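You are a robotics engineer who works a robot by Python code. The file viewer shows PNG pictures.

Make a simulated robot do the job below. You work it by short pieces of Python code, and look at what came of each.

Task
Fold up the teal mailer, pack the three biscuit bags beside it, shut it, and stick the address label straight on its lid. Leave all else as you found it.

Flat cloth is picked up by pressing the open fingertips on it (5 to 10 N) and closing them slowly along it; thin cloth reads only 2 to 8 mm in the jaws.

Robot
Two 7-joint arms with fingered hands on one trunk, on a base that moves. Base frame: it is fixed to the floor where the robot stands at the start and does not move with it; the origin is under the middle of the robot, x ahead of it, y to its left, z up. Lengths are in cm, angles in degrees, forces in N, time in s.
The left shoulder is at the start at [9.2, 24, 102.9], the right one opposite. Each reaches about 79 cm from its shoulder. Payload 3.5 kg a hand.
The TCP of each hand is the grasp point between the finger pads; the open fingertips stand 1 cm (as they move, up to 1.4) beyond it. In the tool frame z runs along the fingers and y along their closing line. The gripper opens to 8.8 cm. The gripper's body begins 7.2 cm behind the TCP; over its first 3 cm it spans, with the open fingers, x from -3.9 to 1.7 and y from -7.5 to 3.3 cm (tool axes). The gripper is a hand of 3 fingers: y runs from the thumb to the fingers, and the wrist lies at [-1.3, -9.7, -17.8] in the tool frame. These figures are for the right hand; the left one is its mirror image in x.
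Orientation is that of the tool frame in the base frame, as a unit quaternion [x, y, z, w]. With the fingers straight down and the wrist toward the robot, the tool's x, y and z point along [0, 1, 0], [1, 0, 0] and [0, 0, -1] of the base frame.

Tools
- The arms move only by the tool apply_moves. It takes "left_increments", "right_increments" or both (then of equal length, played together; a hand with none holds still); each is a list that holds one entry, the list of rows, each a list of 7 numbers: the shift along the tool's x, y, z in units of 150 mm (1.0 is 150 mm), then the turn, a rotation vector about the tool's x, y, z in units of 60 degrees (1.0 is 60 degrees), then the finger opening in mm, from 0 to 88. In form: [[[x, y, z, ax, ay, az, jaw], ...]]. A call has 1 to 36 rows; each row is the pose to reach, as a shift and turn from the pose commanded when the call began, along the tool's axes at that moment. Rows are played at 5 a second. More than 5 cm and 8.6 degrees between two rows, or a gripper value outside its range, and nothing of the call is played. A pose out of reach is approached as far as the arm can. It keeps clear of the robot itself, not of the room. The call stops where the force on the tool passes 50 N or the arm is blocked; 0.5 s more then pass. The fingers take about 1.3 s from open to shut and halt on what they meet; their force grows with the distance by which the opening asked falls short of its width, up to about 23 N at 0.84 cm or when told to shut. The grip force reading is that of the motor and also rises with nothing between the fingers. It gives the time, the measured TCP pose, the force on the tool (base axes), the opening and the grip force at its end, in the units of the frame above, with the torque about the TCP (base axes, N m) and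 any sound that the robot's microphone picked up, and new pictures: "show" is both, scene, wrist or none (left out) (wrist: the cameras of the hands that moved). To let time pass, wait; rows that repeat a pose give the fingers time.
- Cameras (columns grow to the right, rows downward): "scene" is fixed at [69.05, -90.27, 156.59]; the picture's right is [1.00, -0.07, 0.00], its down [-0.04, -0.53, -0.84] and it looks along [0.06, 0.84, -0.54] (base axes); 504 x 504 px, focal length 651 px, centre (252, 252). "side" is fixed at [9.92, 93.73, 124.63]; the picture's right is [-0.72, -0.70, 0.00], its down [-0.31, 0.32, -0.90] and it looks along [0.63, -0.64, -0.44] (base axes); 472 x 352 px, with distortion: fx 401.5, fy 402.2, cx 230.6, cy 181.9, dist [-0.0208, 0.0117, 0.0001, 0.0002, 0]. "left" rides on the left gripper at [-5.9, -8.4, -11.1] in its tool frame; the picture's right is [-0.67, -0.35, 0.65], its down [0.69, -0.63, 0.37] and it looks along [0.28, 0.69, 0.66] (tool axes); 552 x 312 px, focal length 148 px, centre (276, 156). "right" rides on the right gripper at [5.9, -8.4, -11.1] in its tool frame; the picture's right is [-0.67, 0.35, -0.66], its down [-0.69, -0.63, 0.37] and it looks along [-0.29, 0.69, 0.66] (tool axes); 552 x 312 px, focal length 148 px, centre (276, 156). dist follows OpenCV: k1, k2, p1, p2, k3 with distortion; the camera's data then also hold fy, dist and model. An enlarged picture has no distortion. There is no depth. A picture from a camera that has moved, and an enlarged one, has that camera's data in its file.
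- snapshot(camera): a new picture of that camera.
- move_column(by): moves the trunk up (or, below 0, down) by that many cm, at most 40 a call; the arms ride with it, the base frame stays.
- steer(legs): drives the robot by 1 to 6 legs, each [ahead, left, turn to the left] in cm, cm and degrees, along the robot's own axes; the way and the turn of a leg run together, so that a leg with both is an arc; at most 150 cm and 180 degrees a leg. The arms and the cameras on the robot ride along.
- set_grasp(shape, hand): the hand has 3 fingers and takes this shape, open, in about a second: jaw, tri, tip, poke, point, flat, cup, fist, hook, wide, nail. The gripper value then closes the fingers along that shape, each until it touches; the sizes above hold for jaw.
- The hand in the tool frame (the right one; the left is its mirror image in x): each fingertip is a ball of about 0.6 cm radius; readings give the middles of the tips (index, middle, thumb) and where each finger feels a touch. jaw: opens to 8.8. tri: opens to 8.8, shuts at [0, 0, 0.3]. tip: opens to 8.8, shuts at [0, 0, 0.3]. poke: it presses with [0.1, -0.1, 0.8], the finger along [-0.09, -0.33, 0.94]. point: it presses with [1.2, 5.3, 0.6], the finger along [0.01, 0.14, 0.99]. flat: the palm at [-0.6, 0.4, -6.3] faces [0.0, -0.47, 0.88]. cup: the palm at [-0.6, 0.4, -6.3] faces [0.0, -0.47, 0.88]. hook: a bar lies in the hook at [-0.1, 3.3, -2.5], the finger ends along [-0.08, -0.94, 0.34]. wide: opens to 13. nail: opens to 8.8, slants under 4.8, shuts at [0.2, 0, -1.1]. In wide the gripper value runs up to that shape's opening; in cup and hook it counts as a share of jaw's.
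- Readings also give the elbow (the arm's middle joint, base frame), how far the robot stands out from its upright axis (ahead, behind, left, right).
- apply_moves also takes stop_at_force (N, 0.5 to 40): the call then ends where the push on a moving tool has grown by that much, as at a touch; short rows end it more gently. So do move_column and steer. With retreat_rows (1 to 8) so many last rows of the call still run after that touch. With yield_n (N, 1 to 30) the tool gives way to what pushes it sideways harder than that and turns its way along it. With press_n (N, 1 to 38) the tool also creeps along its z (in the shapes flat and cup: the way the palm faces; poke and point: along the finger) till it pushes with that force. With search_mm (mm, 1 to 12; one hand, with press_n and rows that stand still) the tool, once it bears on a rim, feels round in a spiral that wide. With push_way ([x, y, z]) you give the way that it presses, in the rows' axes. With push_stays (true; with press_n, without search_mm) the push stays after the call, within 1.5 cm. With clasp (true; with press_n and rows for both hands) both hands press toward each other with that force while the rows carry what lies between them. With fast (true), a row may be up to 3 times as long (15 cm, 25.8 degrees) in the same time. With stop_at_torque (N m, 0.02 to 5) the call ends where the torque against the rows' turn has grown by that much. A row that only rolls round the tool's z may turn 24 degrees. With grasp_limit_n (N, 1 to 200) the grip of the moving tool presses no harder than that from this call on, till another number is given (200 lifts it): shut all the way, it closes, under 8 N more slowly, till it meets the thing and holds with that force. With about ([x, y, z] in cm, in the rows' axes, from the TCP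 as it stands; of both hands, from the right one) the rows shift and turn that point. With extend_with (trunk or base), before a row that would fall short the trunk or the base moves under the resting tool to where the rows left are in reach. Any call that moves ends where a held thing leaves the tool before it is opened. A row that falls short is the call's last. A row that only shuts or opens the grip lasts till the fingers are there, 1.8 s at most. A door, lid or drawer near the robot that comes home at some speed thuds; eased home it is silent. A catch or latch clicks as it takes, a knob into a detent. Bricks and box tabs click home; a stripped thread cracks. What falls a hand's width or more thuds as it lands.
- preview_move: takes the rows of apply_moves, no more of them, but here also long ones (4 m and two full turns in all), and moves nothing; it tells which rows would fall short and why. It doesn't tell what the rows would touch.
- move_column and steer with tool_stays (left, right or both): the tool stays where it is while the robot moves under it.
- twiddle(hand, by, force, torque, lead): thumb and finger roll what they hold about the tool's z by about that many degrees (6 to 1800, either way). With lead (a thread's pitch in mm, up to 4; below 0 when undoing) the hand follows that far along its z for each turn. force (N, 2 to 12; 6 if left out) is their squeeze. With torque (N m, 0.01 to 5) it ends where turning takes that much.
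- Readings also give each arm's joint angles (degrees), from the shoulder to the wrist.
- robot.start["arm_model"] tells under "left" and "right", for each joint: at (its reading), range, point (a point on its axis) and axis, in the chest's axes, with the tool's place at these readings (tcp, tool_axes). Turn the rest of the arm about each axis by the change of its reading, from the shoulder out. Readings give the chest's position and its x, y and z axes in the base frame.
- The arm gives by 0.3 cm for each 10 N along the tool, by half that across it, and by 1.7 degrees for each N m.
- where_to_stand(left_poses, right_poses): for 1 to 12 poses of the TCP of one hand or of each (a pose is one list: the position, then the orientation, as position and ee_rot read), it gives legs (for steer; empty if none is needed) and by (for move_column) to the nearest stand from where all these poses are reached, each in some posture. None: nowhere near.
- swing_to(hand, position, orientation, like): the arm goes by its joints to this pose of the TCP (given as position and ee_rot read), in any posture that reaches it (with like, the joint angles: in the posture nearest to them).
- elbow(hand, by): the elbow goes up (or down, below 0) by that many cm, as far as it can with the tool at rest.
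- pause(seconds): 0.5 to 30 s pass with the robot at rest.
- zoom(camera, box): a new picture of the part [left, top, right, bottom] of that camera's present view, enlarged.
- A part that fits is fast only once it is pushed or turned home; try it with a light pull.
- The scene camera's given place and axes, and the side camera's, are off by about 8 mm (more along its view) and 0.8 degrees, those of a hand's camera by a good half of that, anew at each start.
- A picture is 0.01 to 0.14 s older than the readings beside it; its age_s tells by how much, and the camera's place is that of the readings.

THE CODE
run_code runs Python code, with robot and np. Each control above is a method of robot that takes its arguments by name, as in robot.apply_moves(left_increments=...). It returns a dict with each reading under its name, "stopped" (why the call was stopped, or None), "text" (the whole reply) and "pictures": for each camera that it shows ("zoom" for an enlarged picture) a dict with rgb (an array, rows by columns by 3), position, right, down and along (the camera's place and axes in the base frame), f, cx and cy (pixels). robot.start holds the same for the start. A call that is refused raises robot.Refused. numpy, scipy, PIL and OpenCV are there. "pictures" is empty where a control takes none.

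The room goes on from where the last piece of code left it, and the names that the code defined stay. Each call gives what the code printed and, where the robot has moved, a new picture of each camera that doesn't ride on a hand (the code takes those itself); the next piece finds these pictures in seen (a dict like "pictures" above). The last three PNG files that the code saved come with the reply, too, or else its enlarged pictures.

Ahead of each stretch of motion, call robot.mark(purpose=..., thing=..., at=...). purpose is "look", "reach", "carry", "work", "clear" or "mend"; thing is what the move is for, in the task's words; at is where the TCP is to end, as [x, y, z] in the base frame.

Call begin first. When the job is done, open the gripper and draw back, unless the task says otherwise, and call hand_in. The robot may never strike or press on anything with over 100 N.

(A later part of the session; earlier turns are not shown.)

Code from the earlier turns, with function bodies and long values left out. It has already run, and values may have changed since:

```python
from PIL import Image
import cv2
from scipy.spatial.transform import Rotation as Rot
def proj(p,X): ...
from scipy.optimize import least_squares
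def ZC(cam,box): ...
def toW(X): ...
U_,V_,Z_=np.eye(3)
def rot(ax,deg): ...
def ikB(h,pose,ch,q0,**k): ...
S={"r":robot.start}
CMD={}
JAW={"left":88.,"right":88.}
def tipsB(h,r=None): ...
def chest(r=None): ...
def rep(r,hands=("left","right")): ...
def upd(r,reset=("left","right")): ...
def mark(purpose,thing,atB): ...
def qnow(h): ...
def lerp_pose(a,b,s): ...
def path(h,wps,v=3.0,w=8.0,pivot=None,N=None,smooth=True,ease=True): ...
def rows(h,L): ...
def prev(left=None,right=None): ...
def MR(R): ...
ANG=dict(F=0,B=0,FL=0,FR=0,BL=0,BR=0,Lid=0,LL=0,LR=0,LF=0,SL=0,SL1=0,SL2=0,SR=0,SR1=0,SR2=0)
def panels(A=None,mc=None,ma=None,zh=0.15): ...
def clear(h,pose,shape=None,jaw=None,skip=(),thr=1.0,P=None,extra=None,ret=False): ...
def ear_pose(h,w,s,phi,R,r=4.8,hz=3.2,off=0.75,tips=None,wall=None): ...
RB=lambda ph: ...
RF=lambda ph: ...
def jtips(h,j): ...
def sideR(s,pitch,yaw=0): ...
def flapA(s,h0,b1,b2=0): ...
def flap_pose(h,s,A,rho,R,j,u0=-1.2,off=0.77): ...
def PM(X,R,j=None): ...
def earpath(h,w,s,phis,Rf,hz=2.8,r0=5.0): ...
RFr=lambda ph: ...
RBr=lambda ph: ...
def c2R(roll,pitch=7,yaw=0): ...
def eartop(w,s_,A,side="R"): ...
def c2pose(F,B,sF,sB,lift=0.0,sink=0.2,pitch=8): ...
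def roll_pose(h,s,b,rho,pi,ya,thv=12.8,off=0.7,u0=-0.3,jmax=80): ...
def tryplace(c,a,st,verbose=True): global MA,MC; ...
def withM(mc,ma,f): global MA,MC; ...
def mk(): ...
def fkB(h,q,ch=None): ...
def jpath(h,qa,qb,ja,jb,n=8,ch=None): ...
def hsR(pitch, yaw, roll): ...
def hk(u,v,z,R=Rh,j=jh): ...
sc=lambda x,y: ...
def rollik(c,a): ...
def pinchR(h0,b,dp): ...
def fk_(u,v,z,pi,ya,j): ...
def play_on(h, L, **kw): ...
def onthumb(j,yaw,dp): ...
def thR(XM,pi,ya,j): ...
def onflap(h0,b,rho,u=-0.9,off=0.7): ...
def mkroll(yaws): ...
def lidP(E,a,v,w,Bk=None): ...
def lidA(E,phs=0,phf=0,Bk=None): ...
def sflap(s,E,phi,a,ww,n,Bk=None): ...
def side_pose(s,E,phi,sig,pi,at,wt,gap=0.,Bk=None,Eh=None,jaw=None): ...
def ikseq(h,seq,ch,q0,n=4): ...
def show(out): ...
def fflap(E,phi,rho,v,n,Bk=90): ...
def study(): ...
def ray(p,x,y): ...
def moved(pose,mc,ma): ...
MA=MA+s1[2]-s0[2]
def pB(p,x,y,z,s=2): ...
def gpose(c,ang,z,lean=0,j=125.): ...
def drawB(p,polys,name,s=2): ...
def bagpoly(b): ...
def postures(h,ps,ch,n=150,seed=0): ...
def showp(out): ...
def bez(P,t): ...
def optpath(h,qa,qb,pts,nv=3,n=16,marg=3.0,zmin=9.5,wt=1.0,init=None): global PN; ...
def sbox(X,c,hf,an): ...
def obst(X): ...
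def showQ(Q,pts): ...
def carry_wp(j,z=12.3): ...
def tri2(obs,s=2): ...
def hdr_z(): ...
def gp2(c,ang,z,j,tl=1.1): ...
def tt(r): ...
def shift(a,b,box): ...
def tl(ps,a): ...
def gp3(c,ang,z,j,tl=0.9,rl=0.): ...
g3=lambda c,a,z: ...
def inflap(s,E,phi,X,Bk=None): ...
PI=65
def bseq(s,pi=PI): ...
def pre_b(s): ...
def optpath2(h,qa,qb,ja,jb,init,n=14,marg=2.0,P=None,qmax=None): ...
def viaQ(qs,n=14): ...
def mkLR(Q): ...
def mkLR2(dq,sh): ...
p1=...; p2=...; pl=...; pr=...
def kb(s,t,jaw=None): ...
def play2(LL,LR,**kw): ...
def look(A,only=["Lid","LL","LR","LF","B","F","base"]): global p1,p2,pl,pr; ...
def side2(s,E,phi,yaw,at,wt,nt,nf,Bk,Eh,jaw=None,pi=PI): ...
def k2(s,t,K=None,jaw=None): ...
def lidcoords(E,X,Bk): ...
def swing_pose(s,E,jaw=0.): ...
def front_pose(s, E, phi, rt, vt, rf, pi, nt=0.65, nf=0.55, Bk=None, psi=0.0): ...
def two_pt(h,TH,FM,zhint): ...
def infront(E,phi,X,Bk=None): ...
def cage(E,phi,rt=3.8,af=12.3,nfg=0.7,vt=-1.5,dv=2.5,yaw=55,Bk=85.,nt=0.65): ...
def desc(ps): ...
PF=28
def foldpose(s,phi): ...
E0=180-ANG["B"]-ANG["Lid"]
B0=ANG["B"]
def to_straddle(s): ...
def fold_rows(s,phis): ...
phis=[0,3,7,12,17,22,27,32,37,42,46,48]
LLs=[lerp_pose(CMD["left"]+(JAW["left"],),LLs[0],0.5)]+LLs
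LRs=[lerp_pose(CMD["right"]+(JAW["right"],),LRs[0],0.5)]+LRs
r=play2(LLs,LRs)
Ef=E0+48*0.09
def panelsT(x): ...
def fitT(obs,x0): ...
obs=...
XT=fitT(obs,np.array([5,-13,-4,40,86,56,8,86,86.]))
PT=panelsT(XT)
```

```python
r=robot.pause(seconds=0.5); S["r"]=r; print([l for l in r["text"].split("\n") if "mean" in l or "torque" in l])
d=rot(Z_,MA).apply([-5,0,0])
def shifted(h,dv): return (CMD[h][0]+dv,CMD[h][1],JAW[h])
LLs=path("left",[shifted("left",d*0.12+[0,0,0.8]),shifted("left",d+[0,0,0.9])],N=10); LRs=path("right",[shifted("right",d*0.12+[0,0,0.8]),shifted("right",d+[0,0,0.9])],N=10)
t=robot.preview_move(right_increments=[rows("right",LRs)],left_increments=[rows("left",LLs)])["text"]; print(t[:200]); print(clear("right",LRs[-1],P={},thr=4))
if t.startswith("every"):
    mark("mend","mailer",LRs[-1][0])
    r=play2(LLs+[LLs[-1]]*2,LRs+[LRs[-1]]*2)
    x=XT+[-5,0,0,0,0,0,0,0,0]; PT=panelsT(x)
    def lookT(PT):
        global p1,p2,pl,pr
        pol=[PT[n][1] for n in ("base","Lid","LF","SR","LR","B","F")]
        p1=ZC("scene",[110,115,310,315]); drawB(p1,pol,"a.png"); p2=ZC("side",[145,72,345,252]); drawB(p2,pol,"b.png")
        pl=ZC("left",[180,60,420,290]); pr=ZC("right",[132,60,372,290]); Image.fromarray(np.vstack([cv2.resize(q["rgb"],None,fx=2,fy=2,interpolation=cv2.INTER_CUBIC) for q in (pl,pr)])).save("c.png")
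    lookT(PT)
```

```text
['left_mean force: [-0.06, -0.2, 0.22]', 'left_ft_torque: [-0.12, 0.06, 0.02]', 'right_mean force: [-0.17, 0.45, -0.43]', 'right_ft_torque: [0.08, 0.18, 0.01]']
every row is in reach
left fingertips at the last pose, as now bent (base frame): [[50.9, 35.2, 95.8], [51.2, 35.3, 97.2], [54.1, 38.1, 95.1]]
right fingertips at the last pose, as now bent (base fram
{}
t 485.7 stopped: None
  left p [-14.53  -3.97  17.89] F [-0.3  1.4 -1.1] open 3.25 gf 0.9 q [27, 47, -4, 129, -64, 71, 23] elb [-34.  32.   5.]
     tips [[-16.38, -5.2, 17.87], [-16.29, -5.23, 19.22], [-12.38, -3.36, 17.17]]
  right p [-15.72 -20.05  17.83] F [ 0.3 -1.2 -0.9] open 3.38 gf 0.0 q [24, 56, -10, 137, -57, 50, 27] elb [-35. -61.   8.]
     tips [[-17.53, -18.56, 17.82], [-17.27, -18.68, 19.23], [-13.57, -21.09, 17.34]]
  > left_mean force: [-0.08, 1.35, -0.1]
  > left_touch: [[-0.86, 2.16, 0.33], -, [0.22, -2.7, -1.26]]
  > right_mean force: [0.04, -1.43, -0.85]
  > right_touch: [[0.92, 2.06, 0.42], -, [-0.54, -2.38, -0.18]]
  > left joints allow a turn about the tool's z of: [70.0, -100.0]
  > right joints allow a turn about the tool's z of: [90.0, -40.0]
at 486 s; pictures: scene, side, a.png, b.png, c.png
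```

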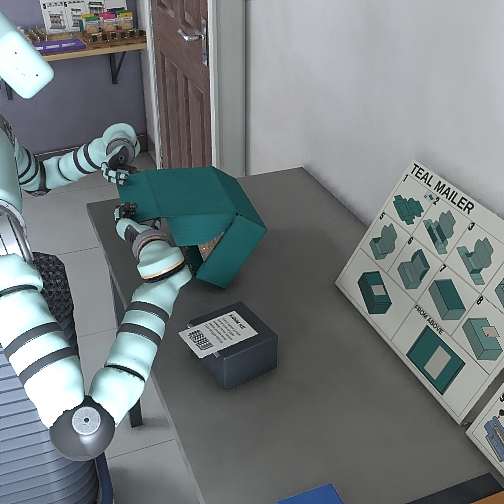

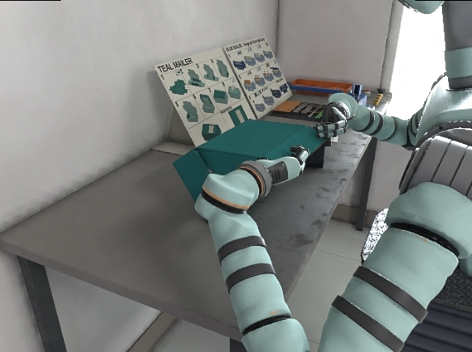

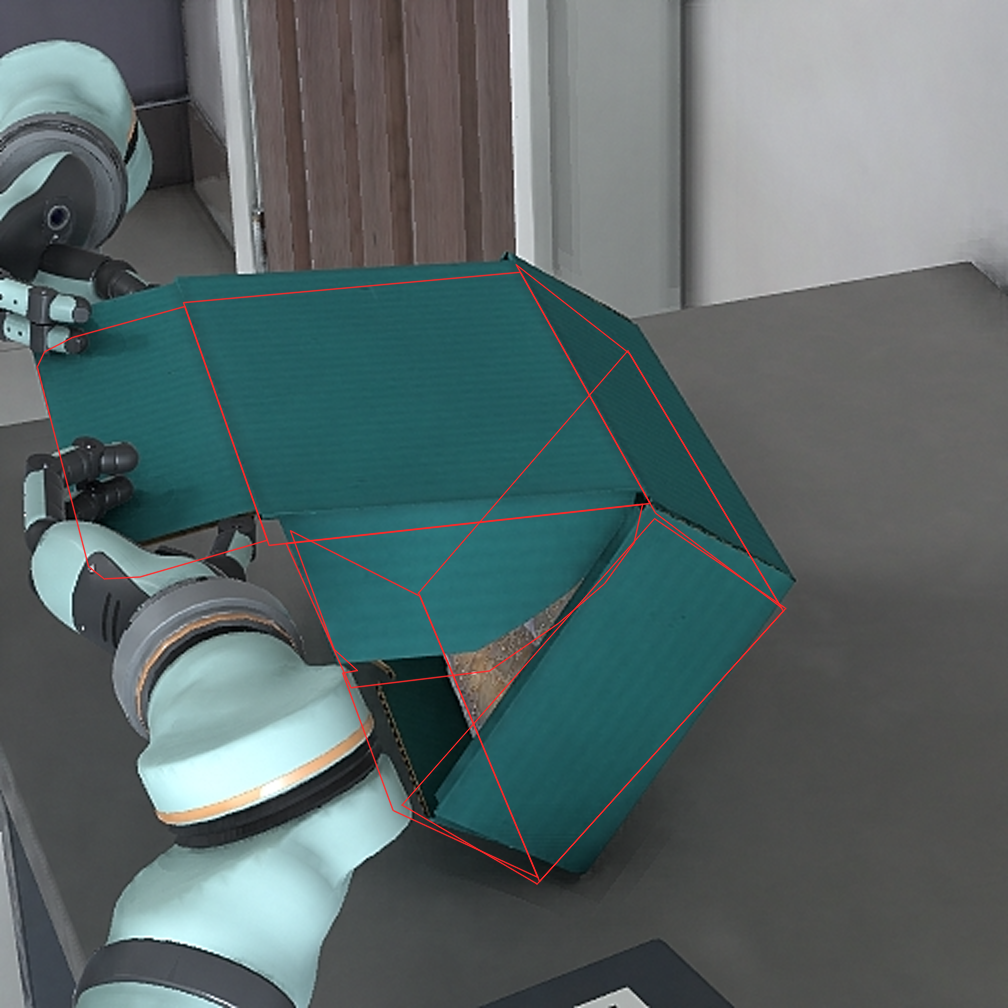

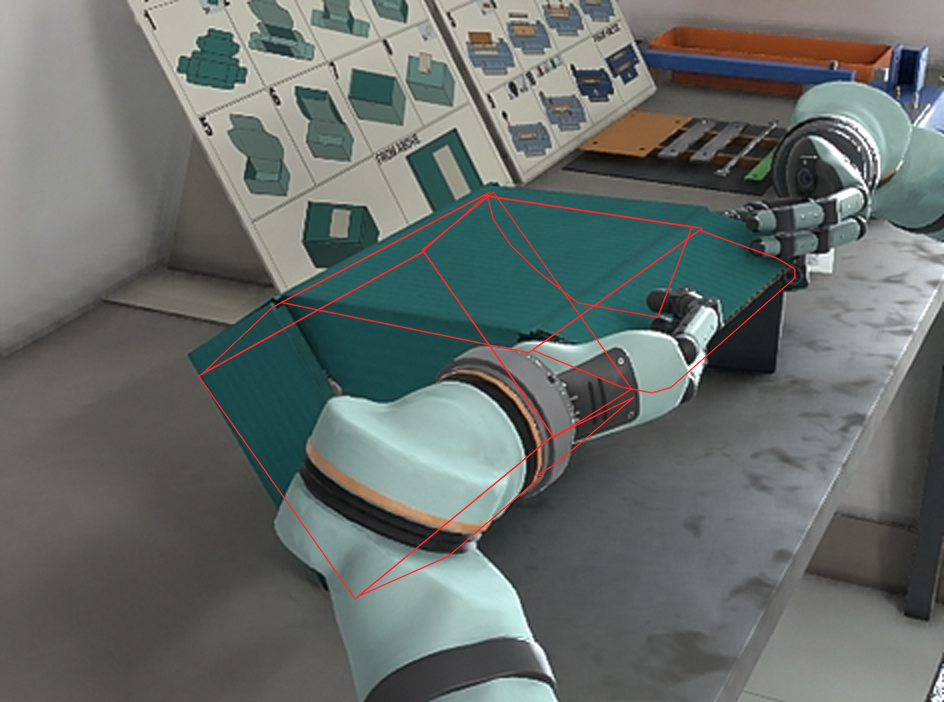

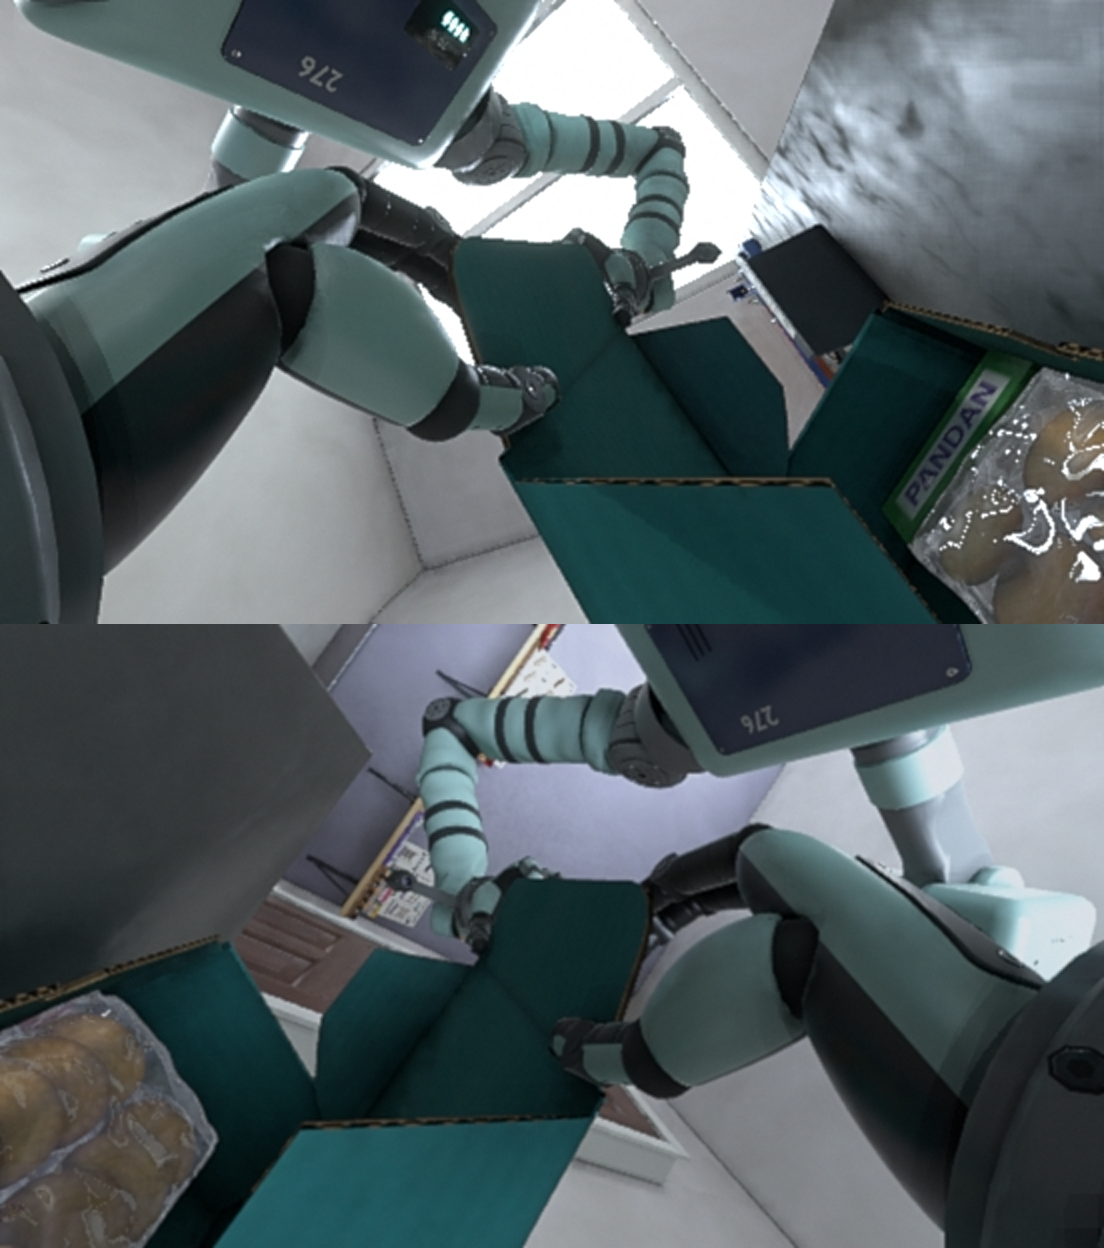

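```python
import inspect
rep(S["r"]); print(CMD, JAW, ANG, E0,B0)
lookT(panelsT(XT))
```

```text
t 485.7 stopped: None
  left p [-14.53  -3.97  17.89] F [-0.3  1.4 -1.1] open 3.25 gf 0.9 q [27, 47, -4, 129, -64, 71, 23] elb [-34.  32.   5.]
     tips [[-16.38, -5.2, 17.87], [-16.29, -5.23, 19.22], [-12.38, -3.36, 17.17]]
  right p [-15.72 -20.05  17.83] F [ 0.3 -1.2 -0.9] open 3.38 gf 0.0 q [24, 56, -10, 137, -57, 50, 27] elb [-35. -61.   8.]
     tips [[-17.53, -18.56, 17.82], [-17.27, -18.68, 19.23], [-13.57, -21.09, 17.34]]
  > left_mean force: [-0.08, 1.35, -0.1]
  > left_touch: [[-0.86, 2.16, 0.33], -, [0.22, -2.7, -1.26]]
  > right_mean force: [0.04, -1.43, -0.85]
  > right_touch: [[0.92, 2.06, 0.42], -, [-0.54, -2.38, -0.18]]
  > left joints allow a turn about the tool's z of: [70.0, -100.0]
  > right joints allow a turn about the tool's z of: [90.0, -40.0]
{'left': (array([-14.59923311,  -3.86589578,  17.82179554]), Rotation.from_matrix(array([[ 0.20861578, -0.88999773,  0.40544234],
                            [ 0.05243471, -0.40378905, -0.91334824],
                            [ 0.97659104,  0.2117981 , -0.03757   ]]))), 'right': (array([-15.73682961, -20.2309687 ,  17.82179554]), Rotation.from_matrix(array([[-0.19935455, -0.82557012,  0.52791263],
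                            [ 0.08079423,  0.52304449,  0.84846729],
                            [-0.97659104,  0.2117981 , -0.03757   ]])))} {'left': 33.29137001093975, 'right': 33.29137001093975} {'F': np.float64(84.7695175326623), 'B': np.float64(86.33770276847753), 'FL': 90, 'FR': 90, 'BL': 90, 'BR': 90, 'Lid': np.float64(56.78323191896201), 'LL': np.float64(92.6678418242531), 'LR': np.float64(82.47223153467012), 'LF': np.float64(-2.039452849327026), 'SL': 90, 'SL1': 88, 'SL2': 92, 'SR': 90, 'SR1': 88, 'SR2': 92} 36.87906531256046 86.33770276847753
at 486 s; pictures: a.png, b.png, c.png
```

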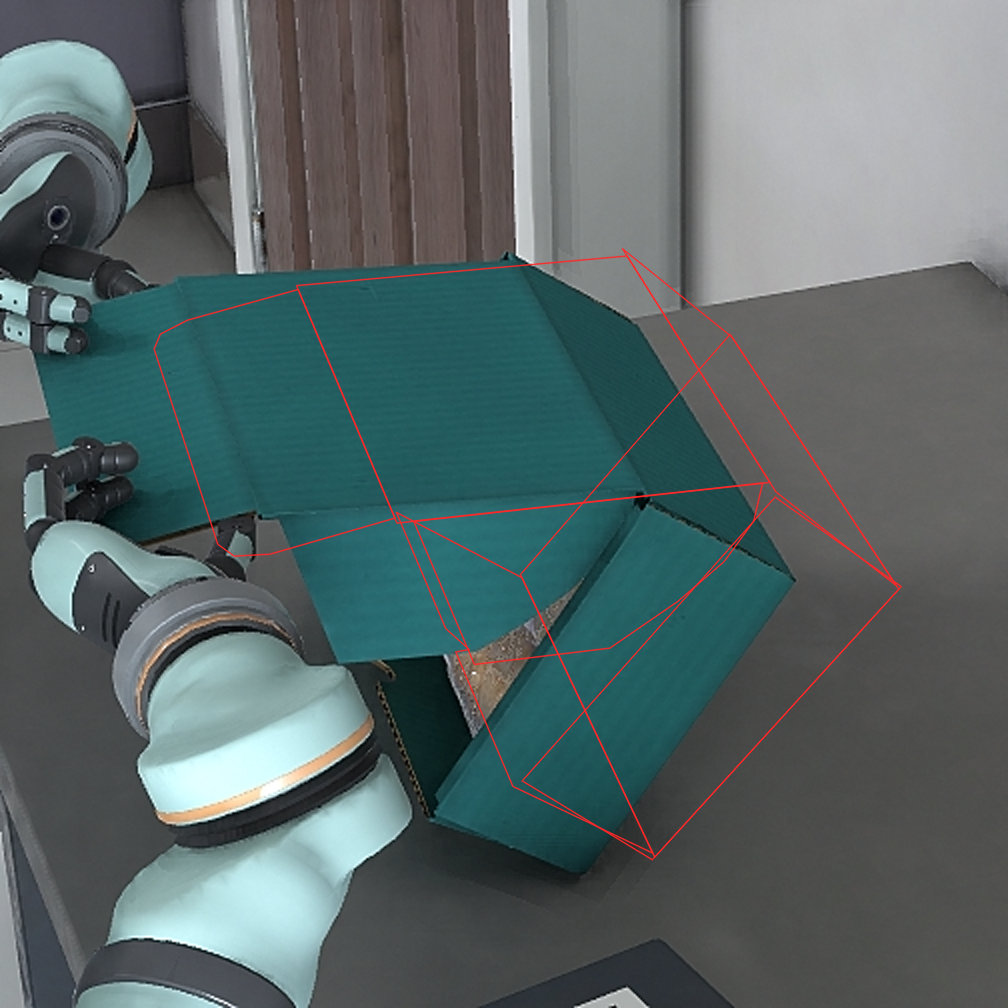

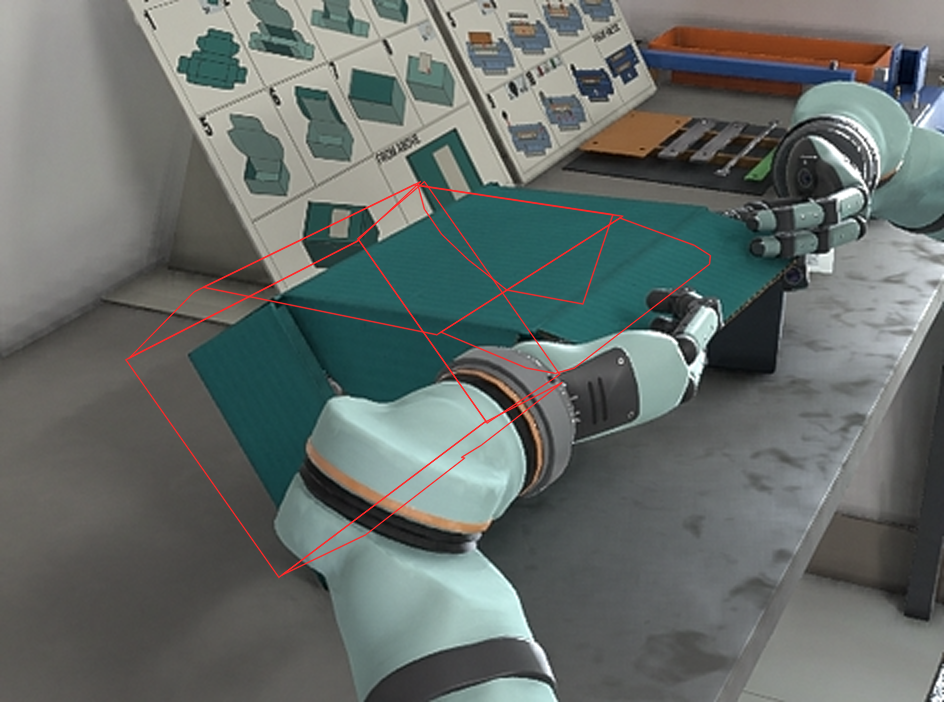

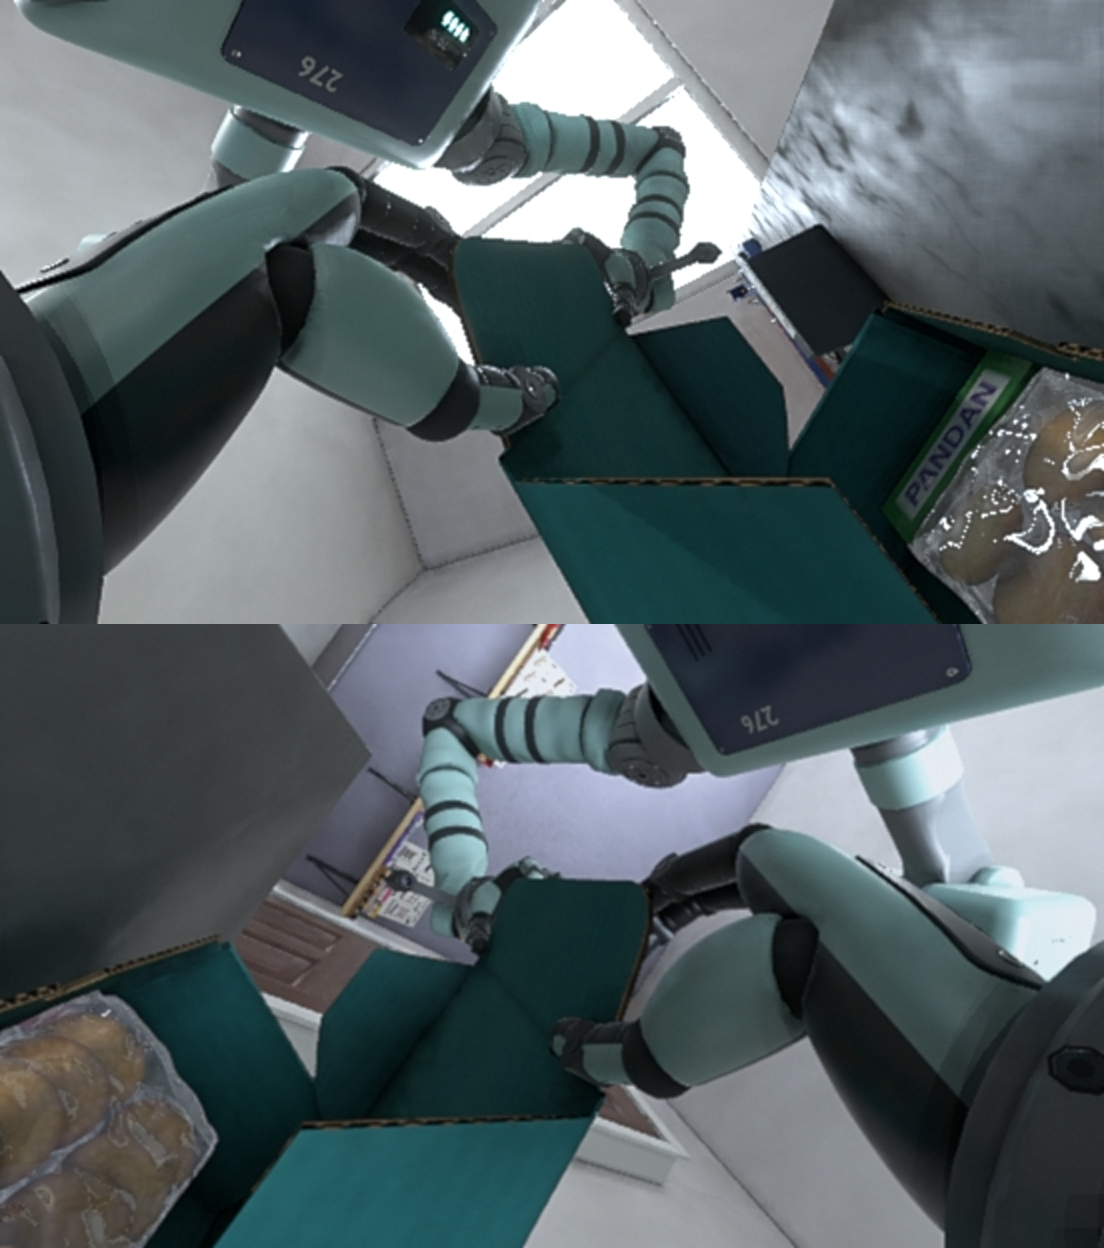

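```python
obs=[(p1,583,876,"SR",-7.75,-12),(p1,795,579,"SR",7.75,-12),(p1,652,505,"SR",7.75,-19.3),(p1,437,815,"SR",-7.75,-19.3),(p1,507,254,"B",14.85,11.7),(p1,178,278,"Lid",29.75,10.9),(p1,262,517,"Lid",29.75,-10.9),(p1,338,662,"LR",26.9,-17.3),
(p2,189,355,"SL",7.75,12),(p2,271,298,"SL",7.75,19.3),(p2,495,184,"B",14.85,-11.7),(p2,708,209,"Lid",29.75,-10.9)]
XT=fitT(obs,np.array([6.5,-13.,-4.5,53,87.8,38,11.4,91.1,84.6]))
PT=panelsT(XT)
for n in ("base","Lid","LF","LL","LR","F"): print(n,PT[n][1].round(1).tolist())
pol=[PT[n][1] for n in ("base","Lid","LF","SR","LR","B","F")]
drawB(p1,pol,"a.png"); drawB(p2,pol,"b.png")
```

```text
[  7.3 -13.6  -4.3  55.1  87.9  32.5  11.4  91.1  86.5] [0.03 0.03 0.15 0.01 0.16 0.07 0.02 0.09 0.14 0.29 0.2  0.1 ]
base [[-1.3, -25.0, 0.2], [0.5, -1.1, 0.2], [9.2, -1.7, 12.7], [7.4, -25.7, 12.7]]
Lid [[1.7, -24.1, 17.1], [3.3, -2.4, 17.1], [-11.5, -1.3, 18.2], [-13.1, -23.0, 18.2]]
LF [[-13.1, -22.6, 18.2], [-11.5, -1.7, 18.2], [-16.4, -1.3, 17.6], [-17.8, -1.8, 17.4], [-18.3, -3.0, 17.4], [-19.6, -20.3, 17.4], [-19.3, -21.6, 17.4], [-18.0, -22.3, 17.6]]
LL [[3.0, -2.4, 17.1], [2.5, -2.4, 15.5], [1.2, -2.3, 14.0], [-0.8, -2.2, 12.7], [-3.7, -2.0, 11.2], [-9.2, -1.6, 11.6], [-10.9, -1.3, 18.1]]
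LR [[1.4, -24.1, 17.1], [0.9, -24.2, 15.5], [-0.4, -24.2, 14.0], [-2.4, -24.1, 12.7], [-5.4, -24.0, 11.2], [-10.8, -23.6, 11.6], [-12.5, -23.1, 18.1]]
F [[-1.3, -24.7, 0.2], [0.5, -1.4, 0.2], [-5.9, -0.9, 3.8], [-6.7, -11.6, 3.8], [-5.9, -12.6, 3.3], [-6.8, -13.6, 3.8], [-7.6, -24.2, 3.8]]
at 486 s; pictures: a.png, b.png
```

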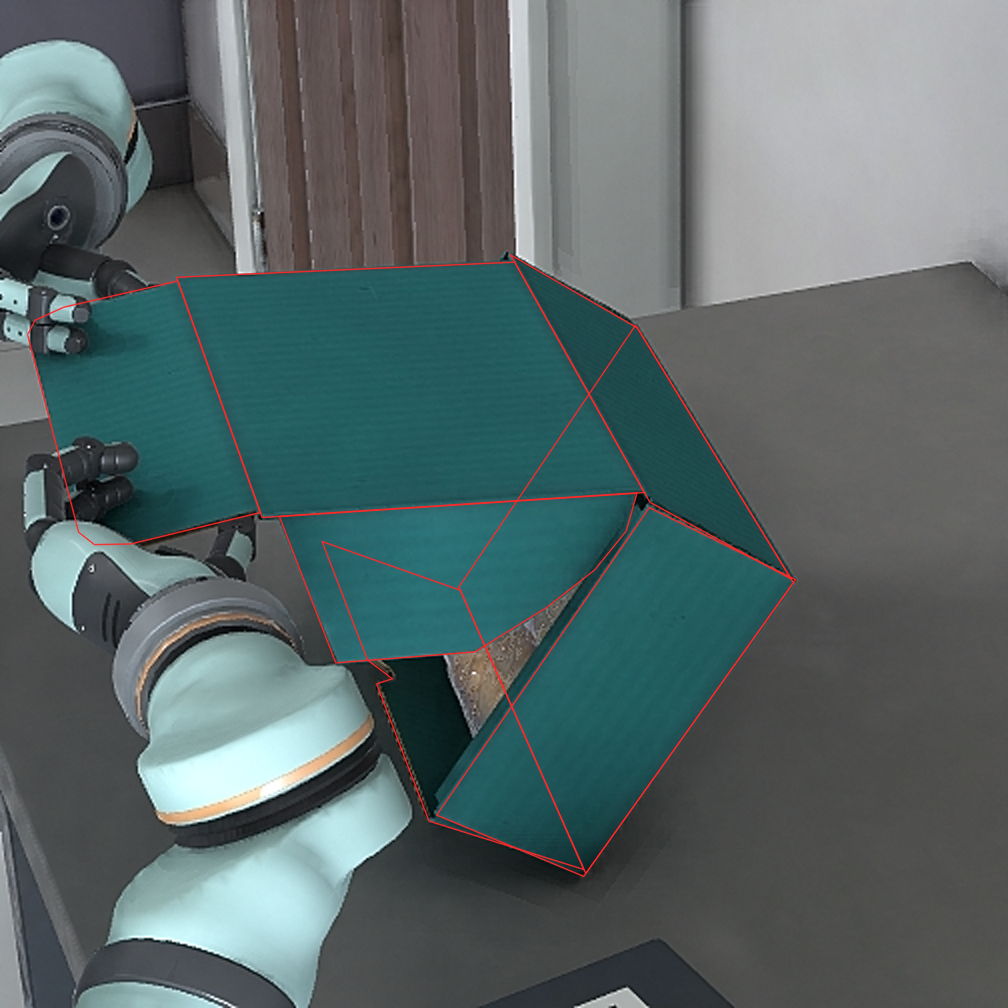

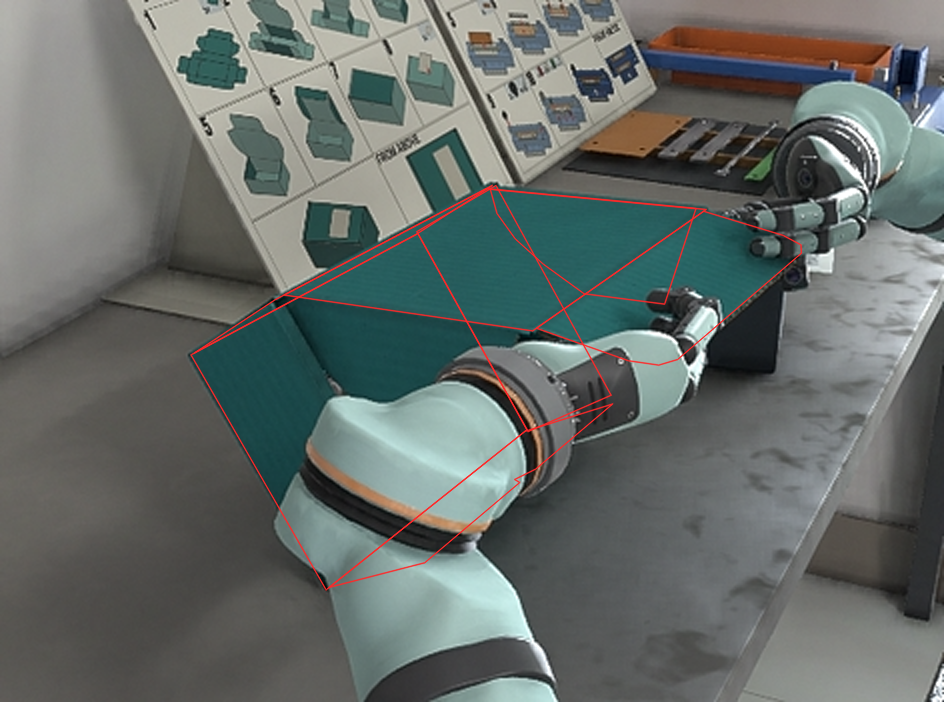

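```python
print(PF, PI)
def TLF(th,E,lf=None):
    x=XT.copy(); x[3]=th; x[5]=180-x[4]-E
    if lf is not None: x[6]=lf
    return panelsT(x)["LF"][0]
T0_=TLF(XT[3],180-XT[4]-XT[5]); E1=180-XT[4]-XT[5]
def carry(h,T):
    D=T@np.linalg.inv(T0_); Rd=Rot.from_matrix(D[:3,:3]); p,R=CMD[h]
    return (D[:3,:3]@p+D[:3,3],Rd*R,JAW[h])
for h in ("left","right"):
    tp=tipsB(h); print(h,[(np.linalg.inv(T0_)@np.r_[t,1])[:3].round(2).tolist() for t in tp])
ss=np.linspace(0,1,19)[1:]; ss=0.5*(ss+ (3*ss**2-2*ss**3))
LD={"left":[],"right":[]}
for s_ in ss:
    th=XT[3]*(1-s_); E=np.interp(s_,[0,0.45,1],[E1,44,41]); lf=np.interp(s_,[0,0.72,1],[XT[6],XT[6],-7])
    T=TLF(th,E,lf)
    for h in LD: LD[h].append(carry(h,T))
    print(round(th),round(E),round(lf),LD["left"][-1][0].round(1),LD["right"][-1][0].round(1))
prev(LD["left"],LD["right"])
ch=chest()
for h in LD:
    q=qnow(h)
    for i,ps in enumerate(LD[h]):
        q,e,J=ikB(h,ps[:2],ch,q)
        if i%3==2: print(h,np.round(q).astype(int),np.round(e,2),J[3].round(0), clear(h,ps,P={},thr=3))
```

```text
28 65
left [[34.31, 6.63, -0.07], [34.06, 6.62, -1.41], [30.58, 8.77, 1.08]]
right [[34.47, -6.77, -0.05], [34.03, -6.88, -1.42], [30.42, -9.0, 0.93]]
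53 58 11 [-14.1  -3.9  17.9] [-15.2 -20.3  17.9]
51 57 11 [-13.4  -4.   18. ] [-14.5 -20.3  18. ]
48 55 11 [-12.6  -4.   18.2] [-13.8 -20.4  18.2]
46 54 11 [-11.7  -4.1  18.2] [-12.9 -20.4  18.2]
42 51 11 [-10.8  -4.2  18.3] [-11.9 -20.5  18.3]
39 49 11 [-9.8 -4.2 18.2] [-10.9 -20.6  18.2]
35 47 11 [-8.8 -4.3 18.2] [ -9.9 -20.7  18.1]
31 45 11 [-7.7 -4.4 18. ] [ -8.9 -20.7  18. ]
28 44 11 [-6.6 -4.5 18.2] [ -7.7 -20.8  18.2]
24 43 11 [-5.4 -4.6 18.5] [ -6.5 -20.9  18.5]
20 43 11 [-4.2 -4.6 18.8] [ -5.4 -21.   18.7]
16 43 11 [-3.1 -4.7 18.9] [ -4.2 -21.1  18.9]
13 42 8 [-1.9 -4.8 19.1] [ -3.1 -21.2  19.1]
10 42 4 [-0.8 -4.9 19.3] [ -2.  -21.3  19.3]
7 42 1 [ 0.2 -5.  19.4] [ -1.  -21.3  19.4]
4 41 -2 [ 1.1 -5.  19.5] [ -0.  -21.4  19.4]
2 41 -5 [ 1.9 -5.1 19.5] [  0.8 -21.5  19.4]
0 41 -7 [ 2.6 -5.2 19.5] [  1.4 -21.5  19.4]
every row is in reach
left fingertips at the last pose, as now bent (base frame): [[68.5, 39.1, 99.0], [69.7, 39.3, 99.6], [69.6, 41.5, 95.4]]
right fingertips at the last pose, as now bent (base frame): [[71.3, 25.8, 99.0], [72.6, 26.0, 99.6], [73.7, 24.1, 95.4]]
left [ 30  47  -6 124 -63  73  24] 0.01 [-32.  31.   5.] {}
left [ 35  46  -8 118 -63  74  26] 0.01 [-30.  31.   6.] {}
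left [ 40  45 -11 111 -62  75  29] 0.02 [-27.  30.   6.] {}
left [ 46  45 -13 102 -60  75  37] 0.02 [-25.  29.   8.] {}
left [ 52  45 -17  94 -57  74  53] 0.03 [-22.  28.   9.] {}
left [ 57  44 -20  88 -56  73  65] 0.01 [-21.  27.  11.] {}
right [ 28  55 -12 132 -56  52  28] 0.01 [-34. -60.   8.] {}
right [ 32  54 -13 126 -55  54  29] 0.01 [-32. -59.   8.] {}
right [ 37  53 -15 119 -53  56  31] 0.02 [-30. -59.   8.] {}
right [ 43  53 -18 112 -51  57  39] 0.02 [-27. -58.   9.] {}
right [ 49  53 -21 104 -46  56  54] 0.0 [-25. -57.  11.] {}
right [ 53  53 -25  98 -43  55  65] 0.01 [-24. -57.  12.] {}
at 486 s; pictures: scene, side
```

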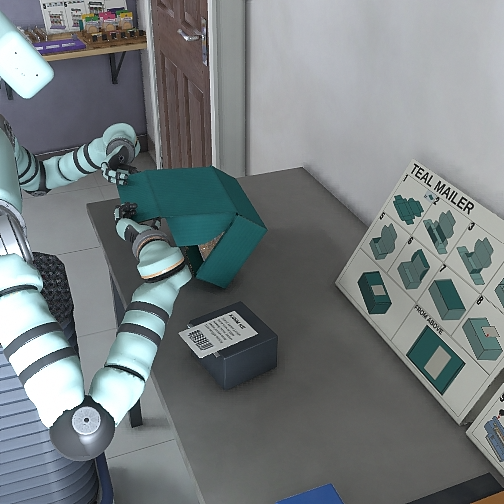

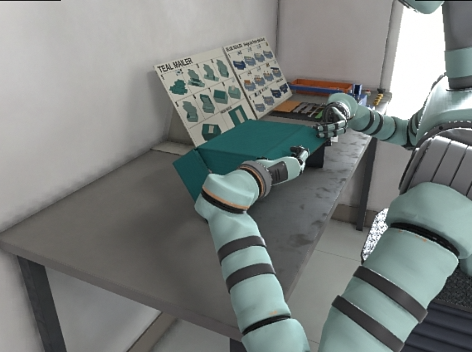

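```python
mark("mend","mailer",LD["left"][-1][0])
r=play2(LD["left"][:9],LD["right"][:9])
x=XT.copy(); x[3]=28; x[5]=180-x[4]-44
lookT(panelsT(x))
```

```text
t 488.0 stopped: None
  left p [-6.39 -4.55 18.33] F [ 0.1 -0.7  0.8] open 3.04 gf 0.2 q [40, 46, -11, 112, -62, 74, 30] elb [-27.  30.   6.]
     tips [[-8.34, -5.88, 18.75], [-7.75, -5.78, 19.93], [-4.41, -3.85, 17.41]]
  right p [ -7.73 -20.84  18.36] F [ 0.2  0.5 -1.7] open 3.43 gf 0.1 q [37, 54, -15, 121, -53, 55, 32] elb [-30. -59.   8.]
     tips [[-9.49, -19.34, 18.75], [-8.96, -19.5, 20.08], [-5.77, -22.01, 17.51]]
  > left_touch: [[-0.93, 2.07, 0.4], -, [0.53, -2.49, -1.41]]
  > right_touch: [[0.92, 2.0, 0.33], -, [-0.61, -2.27, -0.23]]
  > left joints allow a turn about the tool's z of: [140.0, -130.0]
  > right joints allow a turn about the tool's z of: [110.0, -120.0]
at 488 s; pictures: scene, side, a.png, b.png, c.png
```

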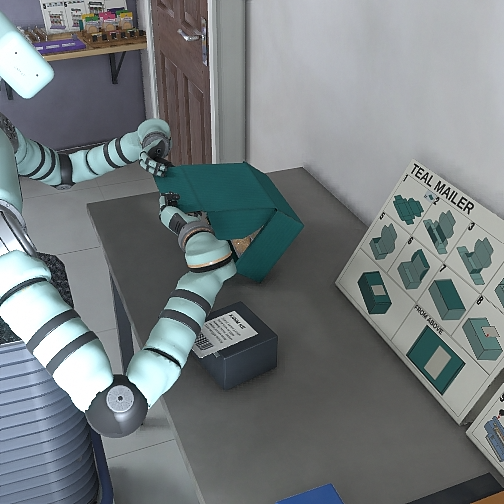

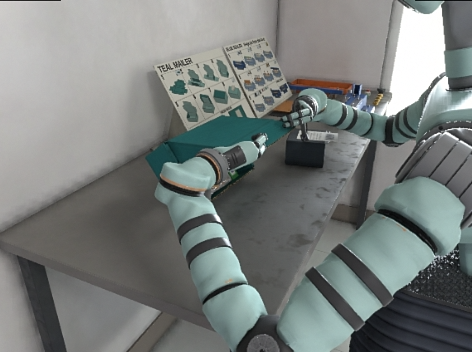

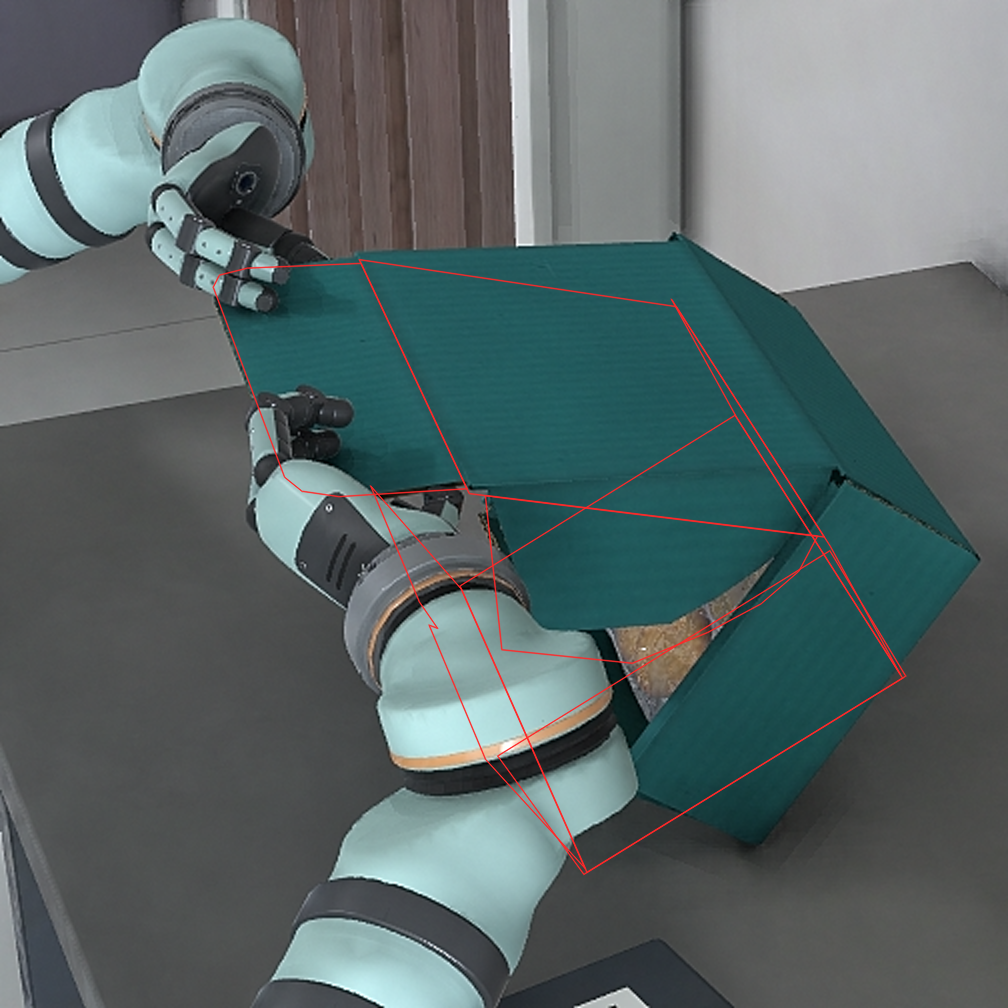

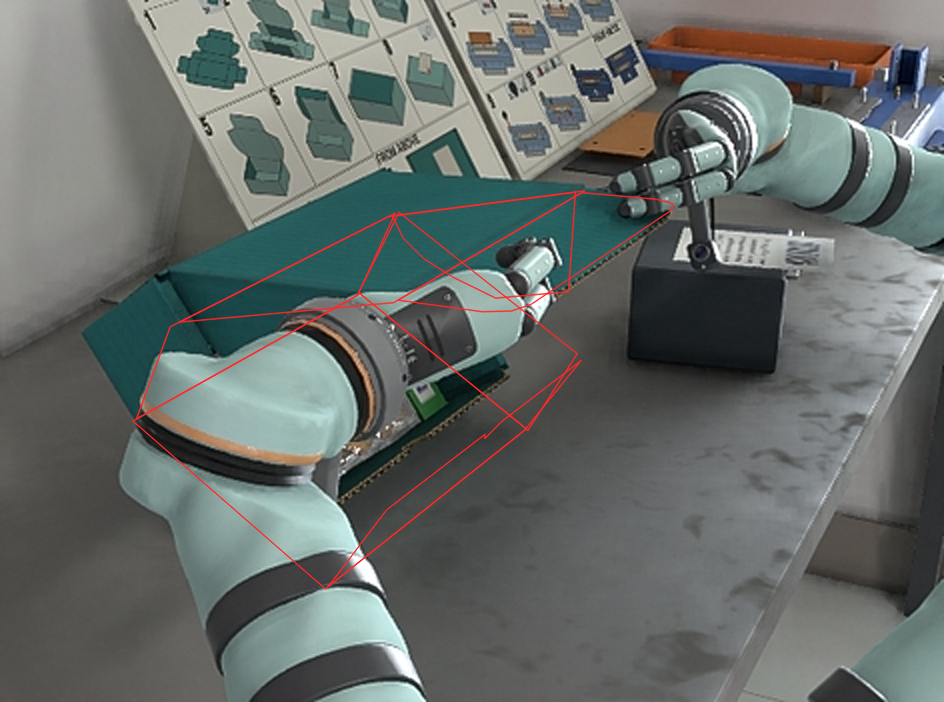

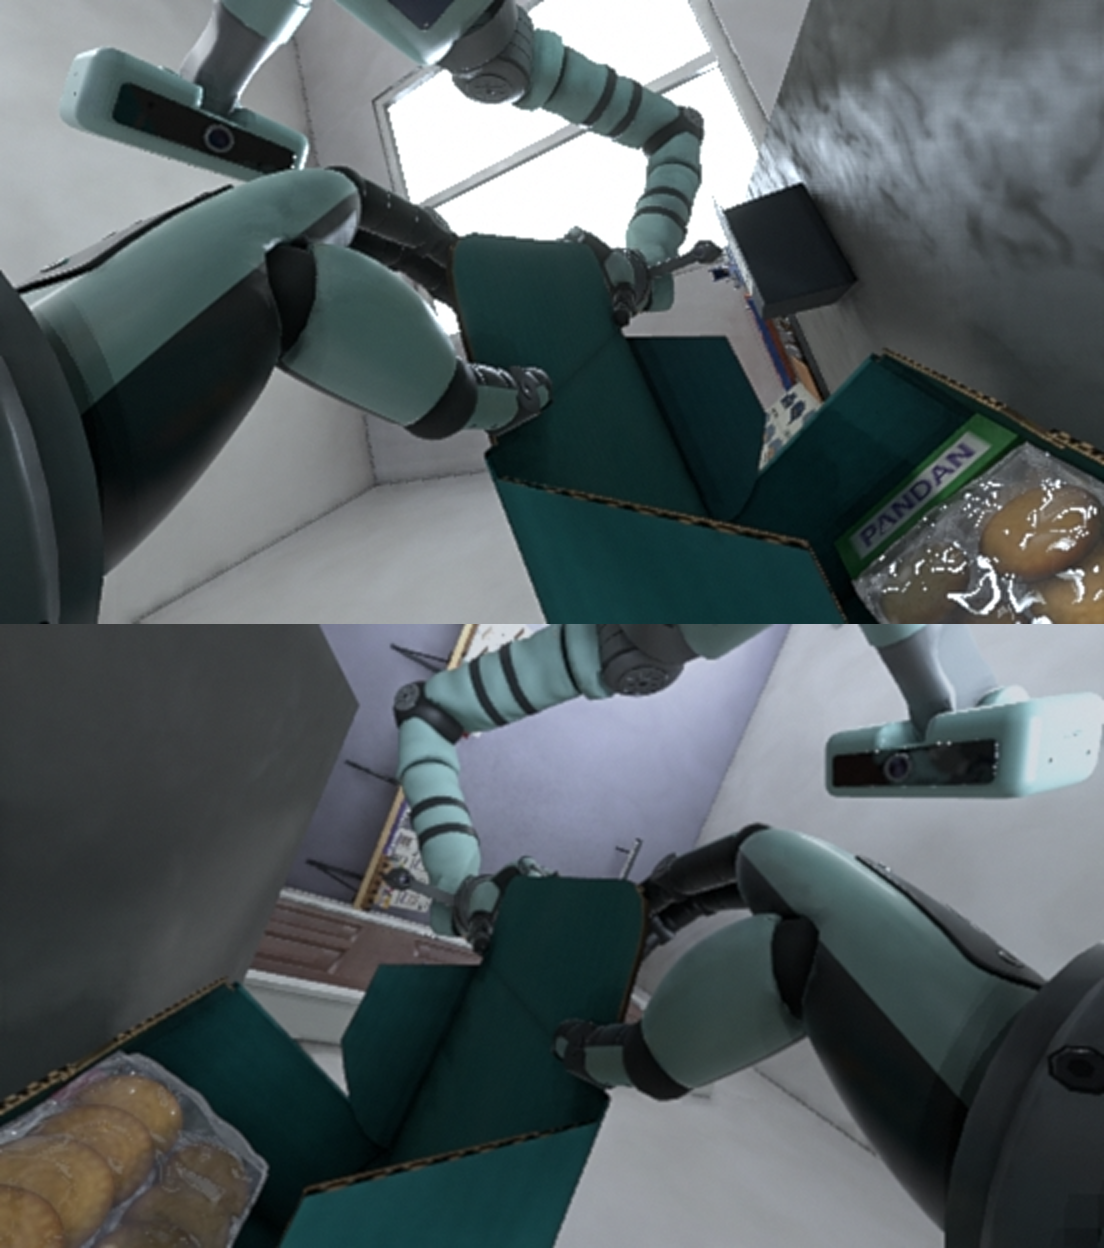

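```python
obs=[(p1,757,845,"SR",-7.75,-12),(p1,979,558,"SR",7.75,-12),(p1,847,481,"SR",7.75,-19.3),(p1,676,234,"B",14.85,11.7),(p1,358,254,"Lid",29.75,10.9),(p1,470,487,"Lid",29.75,-10.9),(p1,834,470,"B",14.85,-11.7),
(p2,83,330,"SL",7.75,12),(p2,160,273,"SL",7.75,19.3),(p2,385,168,"B",14.85,-11.7),(p2,510,372,"F",-14.9,-11.7)]
XT2=fitT(obs,XT+np.array([8,0,0,0,0,0,-8,0,0]))
PT=panelsT(XT2)
for n in ("base","Lid","LF","F"): print(n,PT[n][1].round(1).tolist())
pol=[PT[n][1] for n in ("base","Lid","LF","SR","LR","B","F")]
drawB(p1,pol,"a.png"); drawB(p2,pol,"b.png")
p3=ZC("scene",[225,240,295,300]); Image.fromarray(cv2.resize(p3["rgb"],None,fx=2,fy=2,interpolation=cv2.INTER_CUBIC)).save("c.png")
r=robot.pause(seconds=2); upd(r,()); rep(r); print(r["text"])
```

```text
[ 14.7 -14.   -3.8  53.6  87.6  33.8   3.4  91.1  86.5] [0.05 0.09 0.13 0.1  0.12 0.02 0.45 0.1  0.3  0.11 0.34]
base [[6.2, -25.5, 0.2], [7.8, -1.5, 0.2], [16.8, -2.1, 12.5], [15.2, -26.1, 12.5]]
Lid [[9.6, -24.6, 17.0], [11.1, -2.8, 17.0], [-3.8, -1.8, 18.3], [-5.2, -23.6, 18.3]]
LF [[-5.2, -23.2, 18.3], [-3.8, -2.2, 18.3], [-8.7, -1.9, 18.5], [-10.1, -2.4, 18.5], [-10.6, -3.6, 18.5], [-11.7, -21.0, 18.5], [-11.4, -22.2, 18.5], [-10.1, -22.9, 18.5]]
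F [[6.2, -25.2, 0.2], [7.7, -1.8, 0.2], [1.5, -1.4, 4.0], [0.8, -12.1, 4.0], [1.6, -13.1, 3.5], [0.7, -14.1, 4.0], [-0.0, -24.7, 4.0]]
t 490.1 stopped: None
  left p [-6.41 -4.54 18.3 ] F [-0.3  1.   0.6] open 2.89 gf 0.2 q [40, 46, -11, 112, -62, 74, 30] elb [-27.  30.   6.]
     tips [[-8.36, -5.86, 18.72], [-7.63, -5.76, 19.84], [-4.51, -3.87, 17.27]]
  right p [ -7.74 -20.82  18.31] F [ 0.4 -0.5 -0.7] open 3.35 gf 0.0 q [36, 54, -15, 121, -53, 55, 32] elb [-30. -59.   8.]
     tips [[-9.51, -19.32, 18.68], [-8.98, -19.47, 20.02], [-5.88, -21.72, 17.35]]
  > left_mean force: [-0.56, 0.51, 1.21]
  > left_touch: [[-0.87, 2.06, 0.49], -, [0.46, -2.46, -1.24]]
  > right_mean force: [0.1, -0.26, -0.96]
  > right_touch: [-, -, [-0.51, -2.24, -0.21]]
t: 490.1
left_position: [60.38, 38.7, 96.32]
left_ee_rot: [0.732, -0.179, 0.529, 0.39]
left_force: [-0.6, 0.9, 0.6]
left_mean force: [-0.56, 0.51, 1.21]
left_ft_torque: [-0.04, 0.02, 0.01]
left_opening: 2.89
left_gripper_force: 0.2
left_shape: jaw
left_fingertips: [[-0.45, 2.32, 0.39], [0.87, 2.1, 0.43], [-0.15, -2.24, 0.27]]
left_touch: [[-0.87, 2.06, 0.49], -, [0.46, -2.46, -1.24]]
left_joint angles: [40.2, 45.9, -10.8, 111.7, -61.6, 73.8, 29.6]
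left_elbow: [30.61, 65.56, 84.21]
right_position: [63.79, 22.72, 96.33]
right_ee_rot: [-0.333, 0.675, 0.498, 0.432]
right_force: [0.5, -0.4, -0.7]
right_mean force: [0.1, -0.26, -0.96]
right_ft_torque: [0.03, 0.0, 0.02]
right_opening: 3.35
right_gripper_force: 0.0
right_shape: jaw
right_fingertips: [[0.5, 2.27, 0.31], [-0.94, 2.3, 0.28], [0.05, -2.26, 0.33]]
right_touch: [-, -, [-0.51, -2.24, -0.21]]
right_joint angles: [36.5, 53.9, -14.8, 120.7, -52.7, 54.8, 32.1]
right_elbow: [53.5, -19.87, 86.34]
trunk travel left (down, up): [-12.6, 32.9]
robot x, y, heading: [18.02, 17.38, 16.5]
stands out: [53.0, 24.5, 50.5, 53.7]
chest position: [23.73, 19.15, 103.93]
chest axes: [[0.9198, 0.2715, -0.2833], [-0.2831, 0.9591, 0.0], [0.2717, 0.0802, 0.959]]
at 490 s; pictures: scene, side, a.png, b.png, c.png
```

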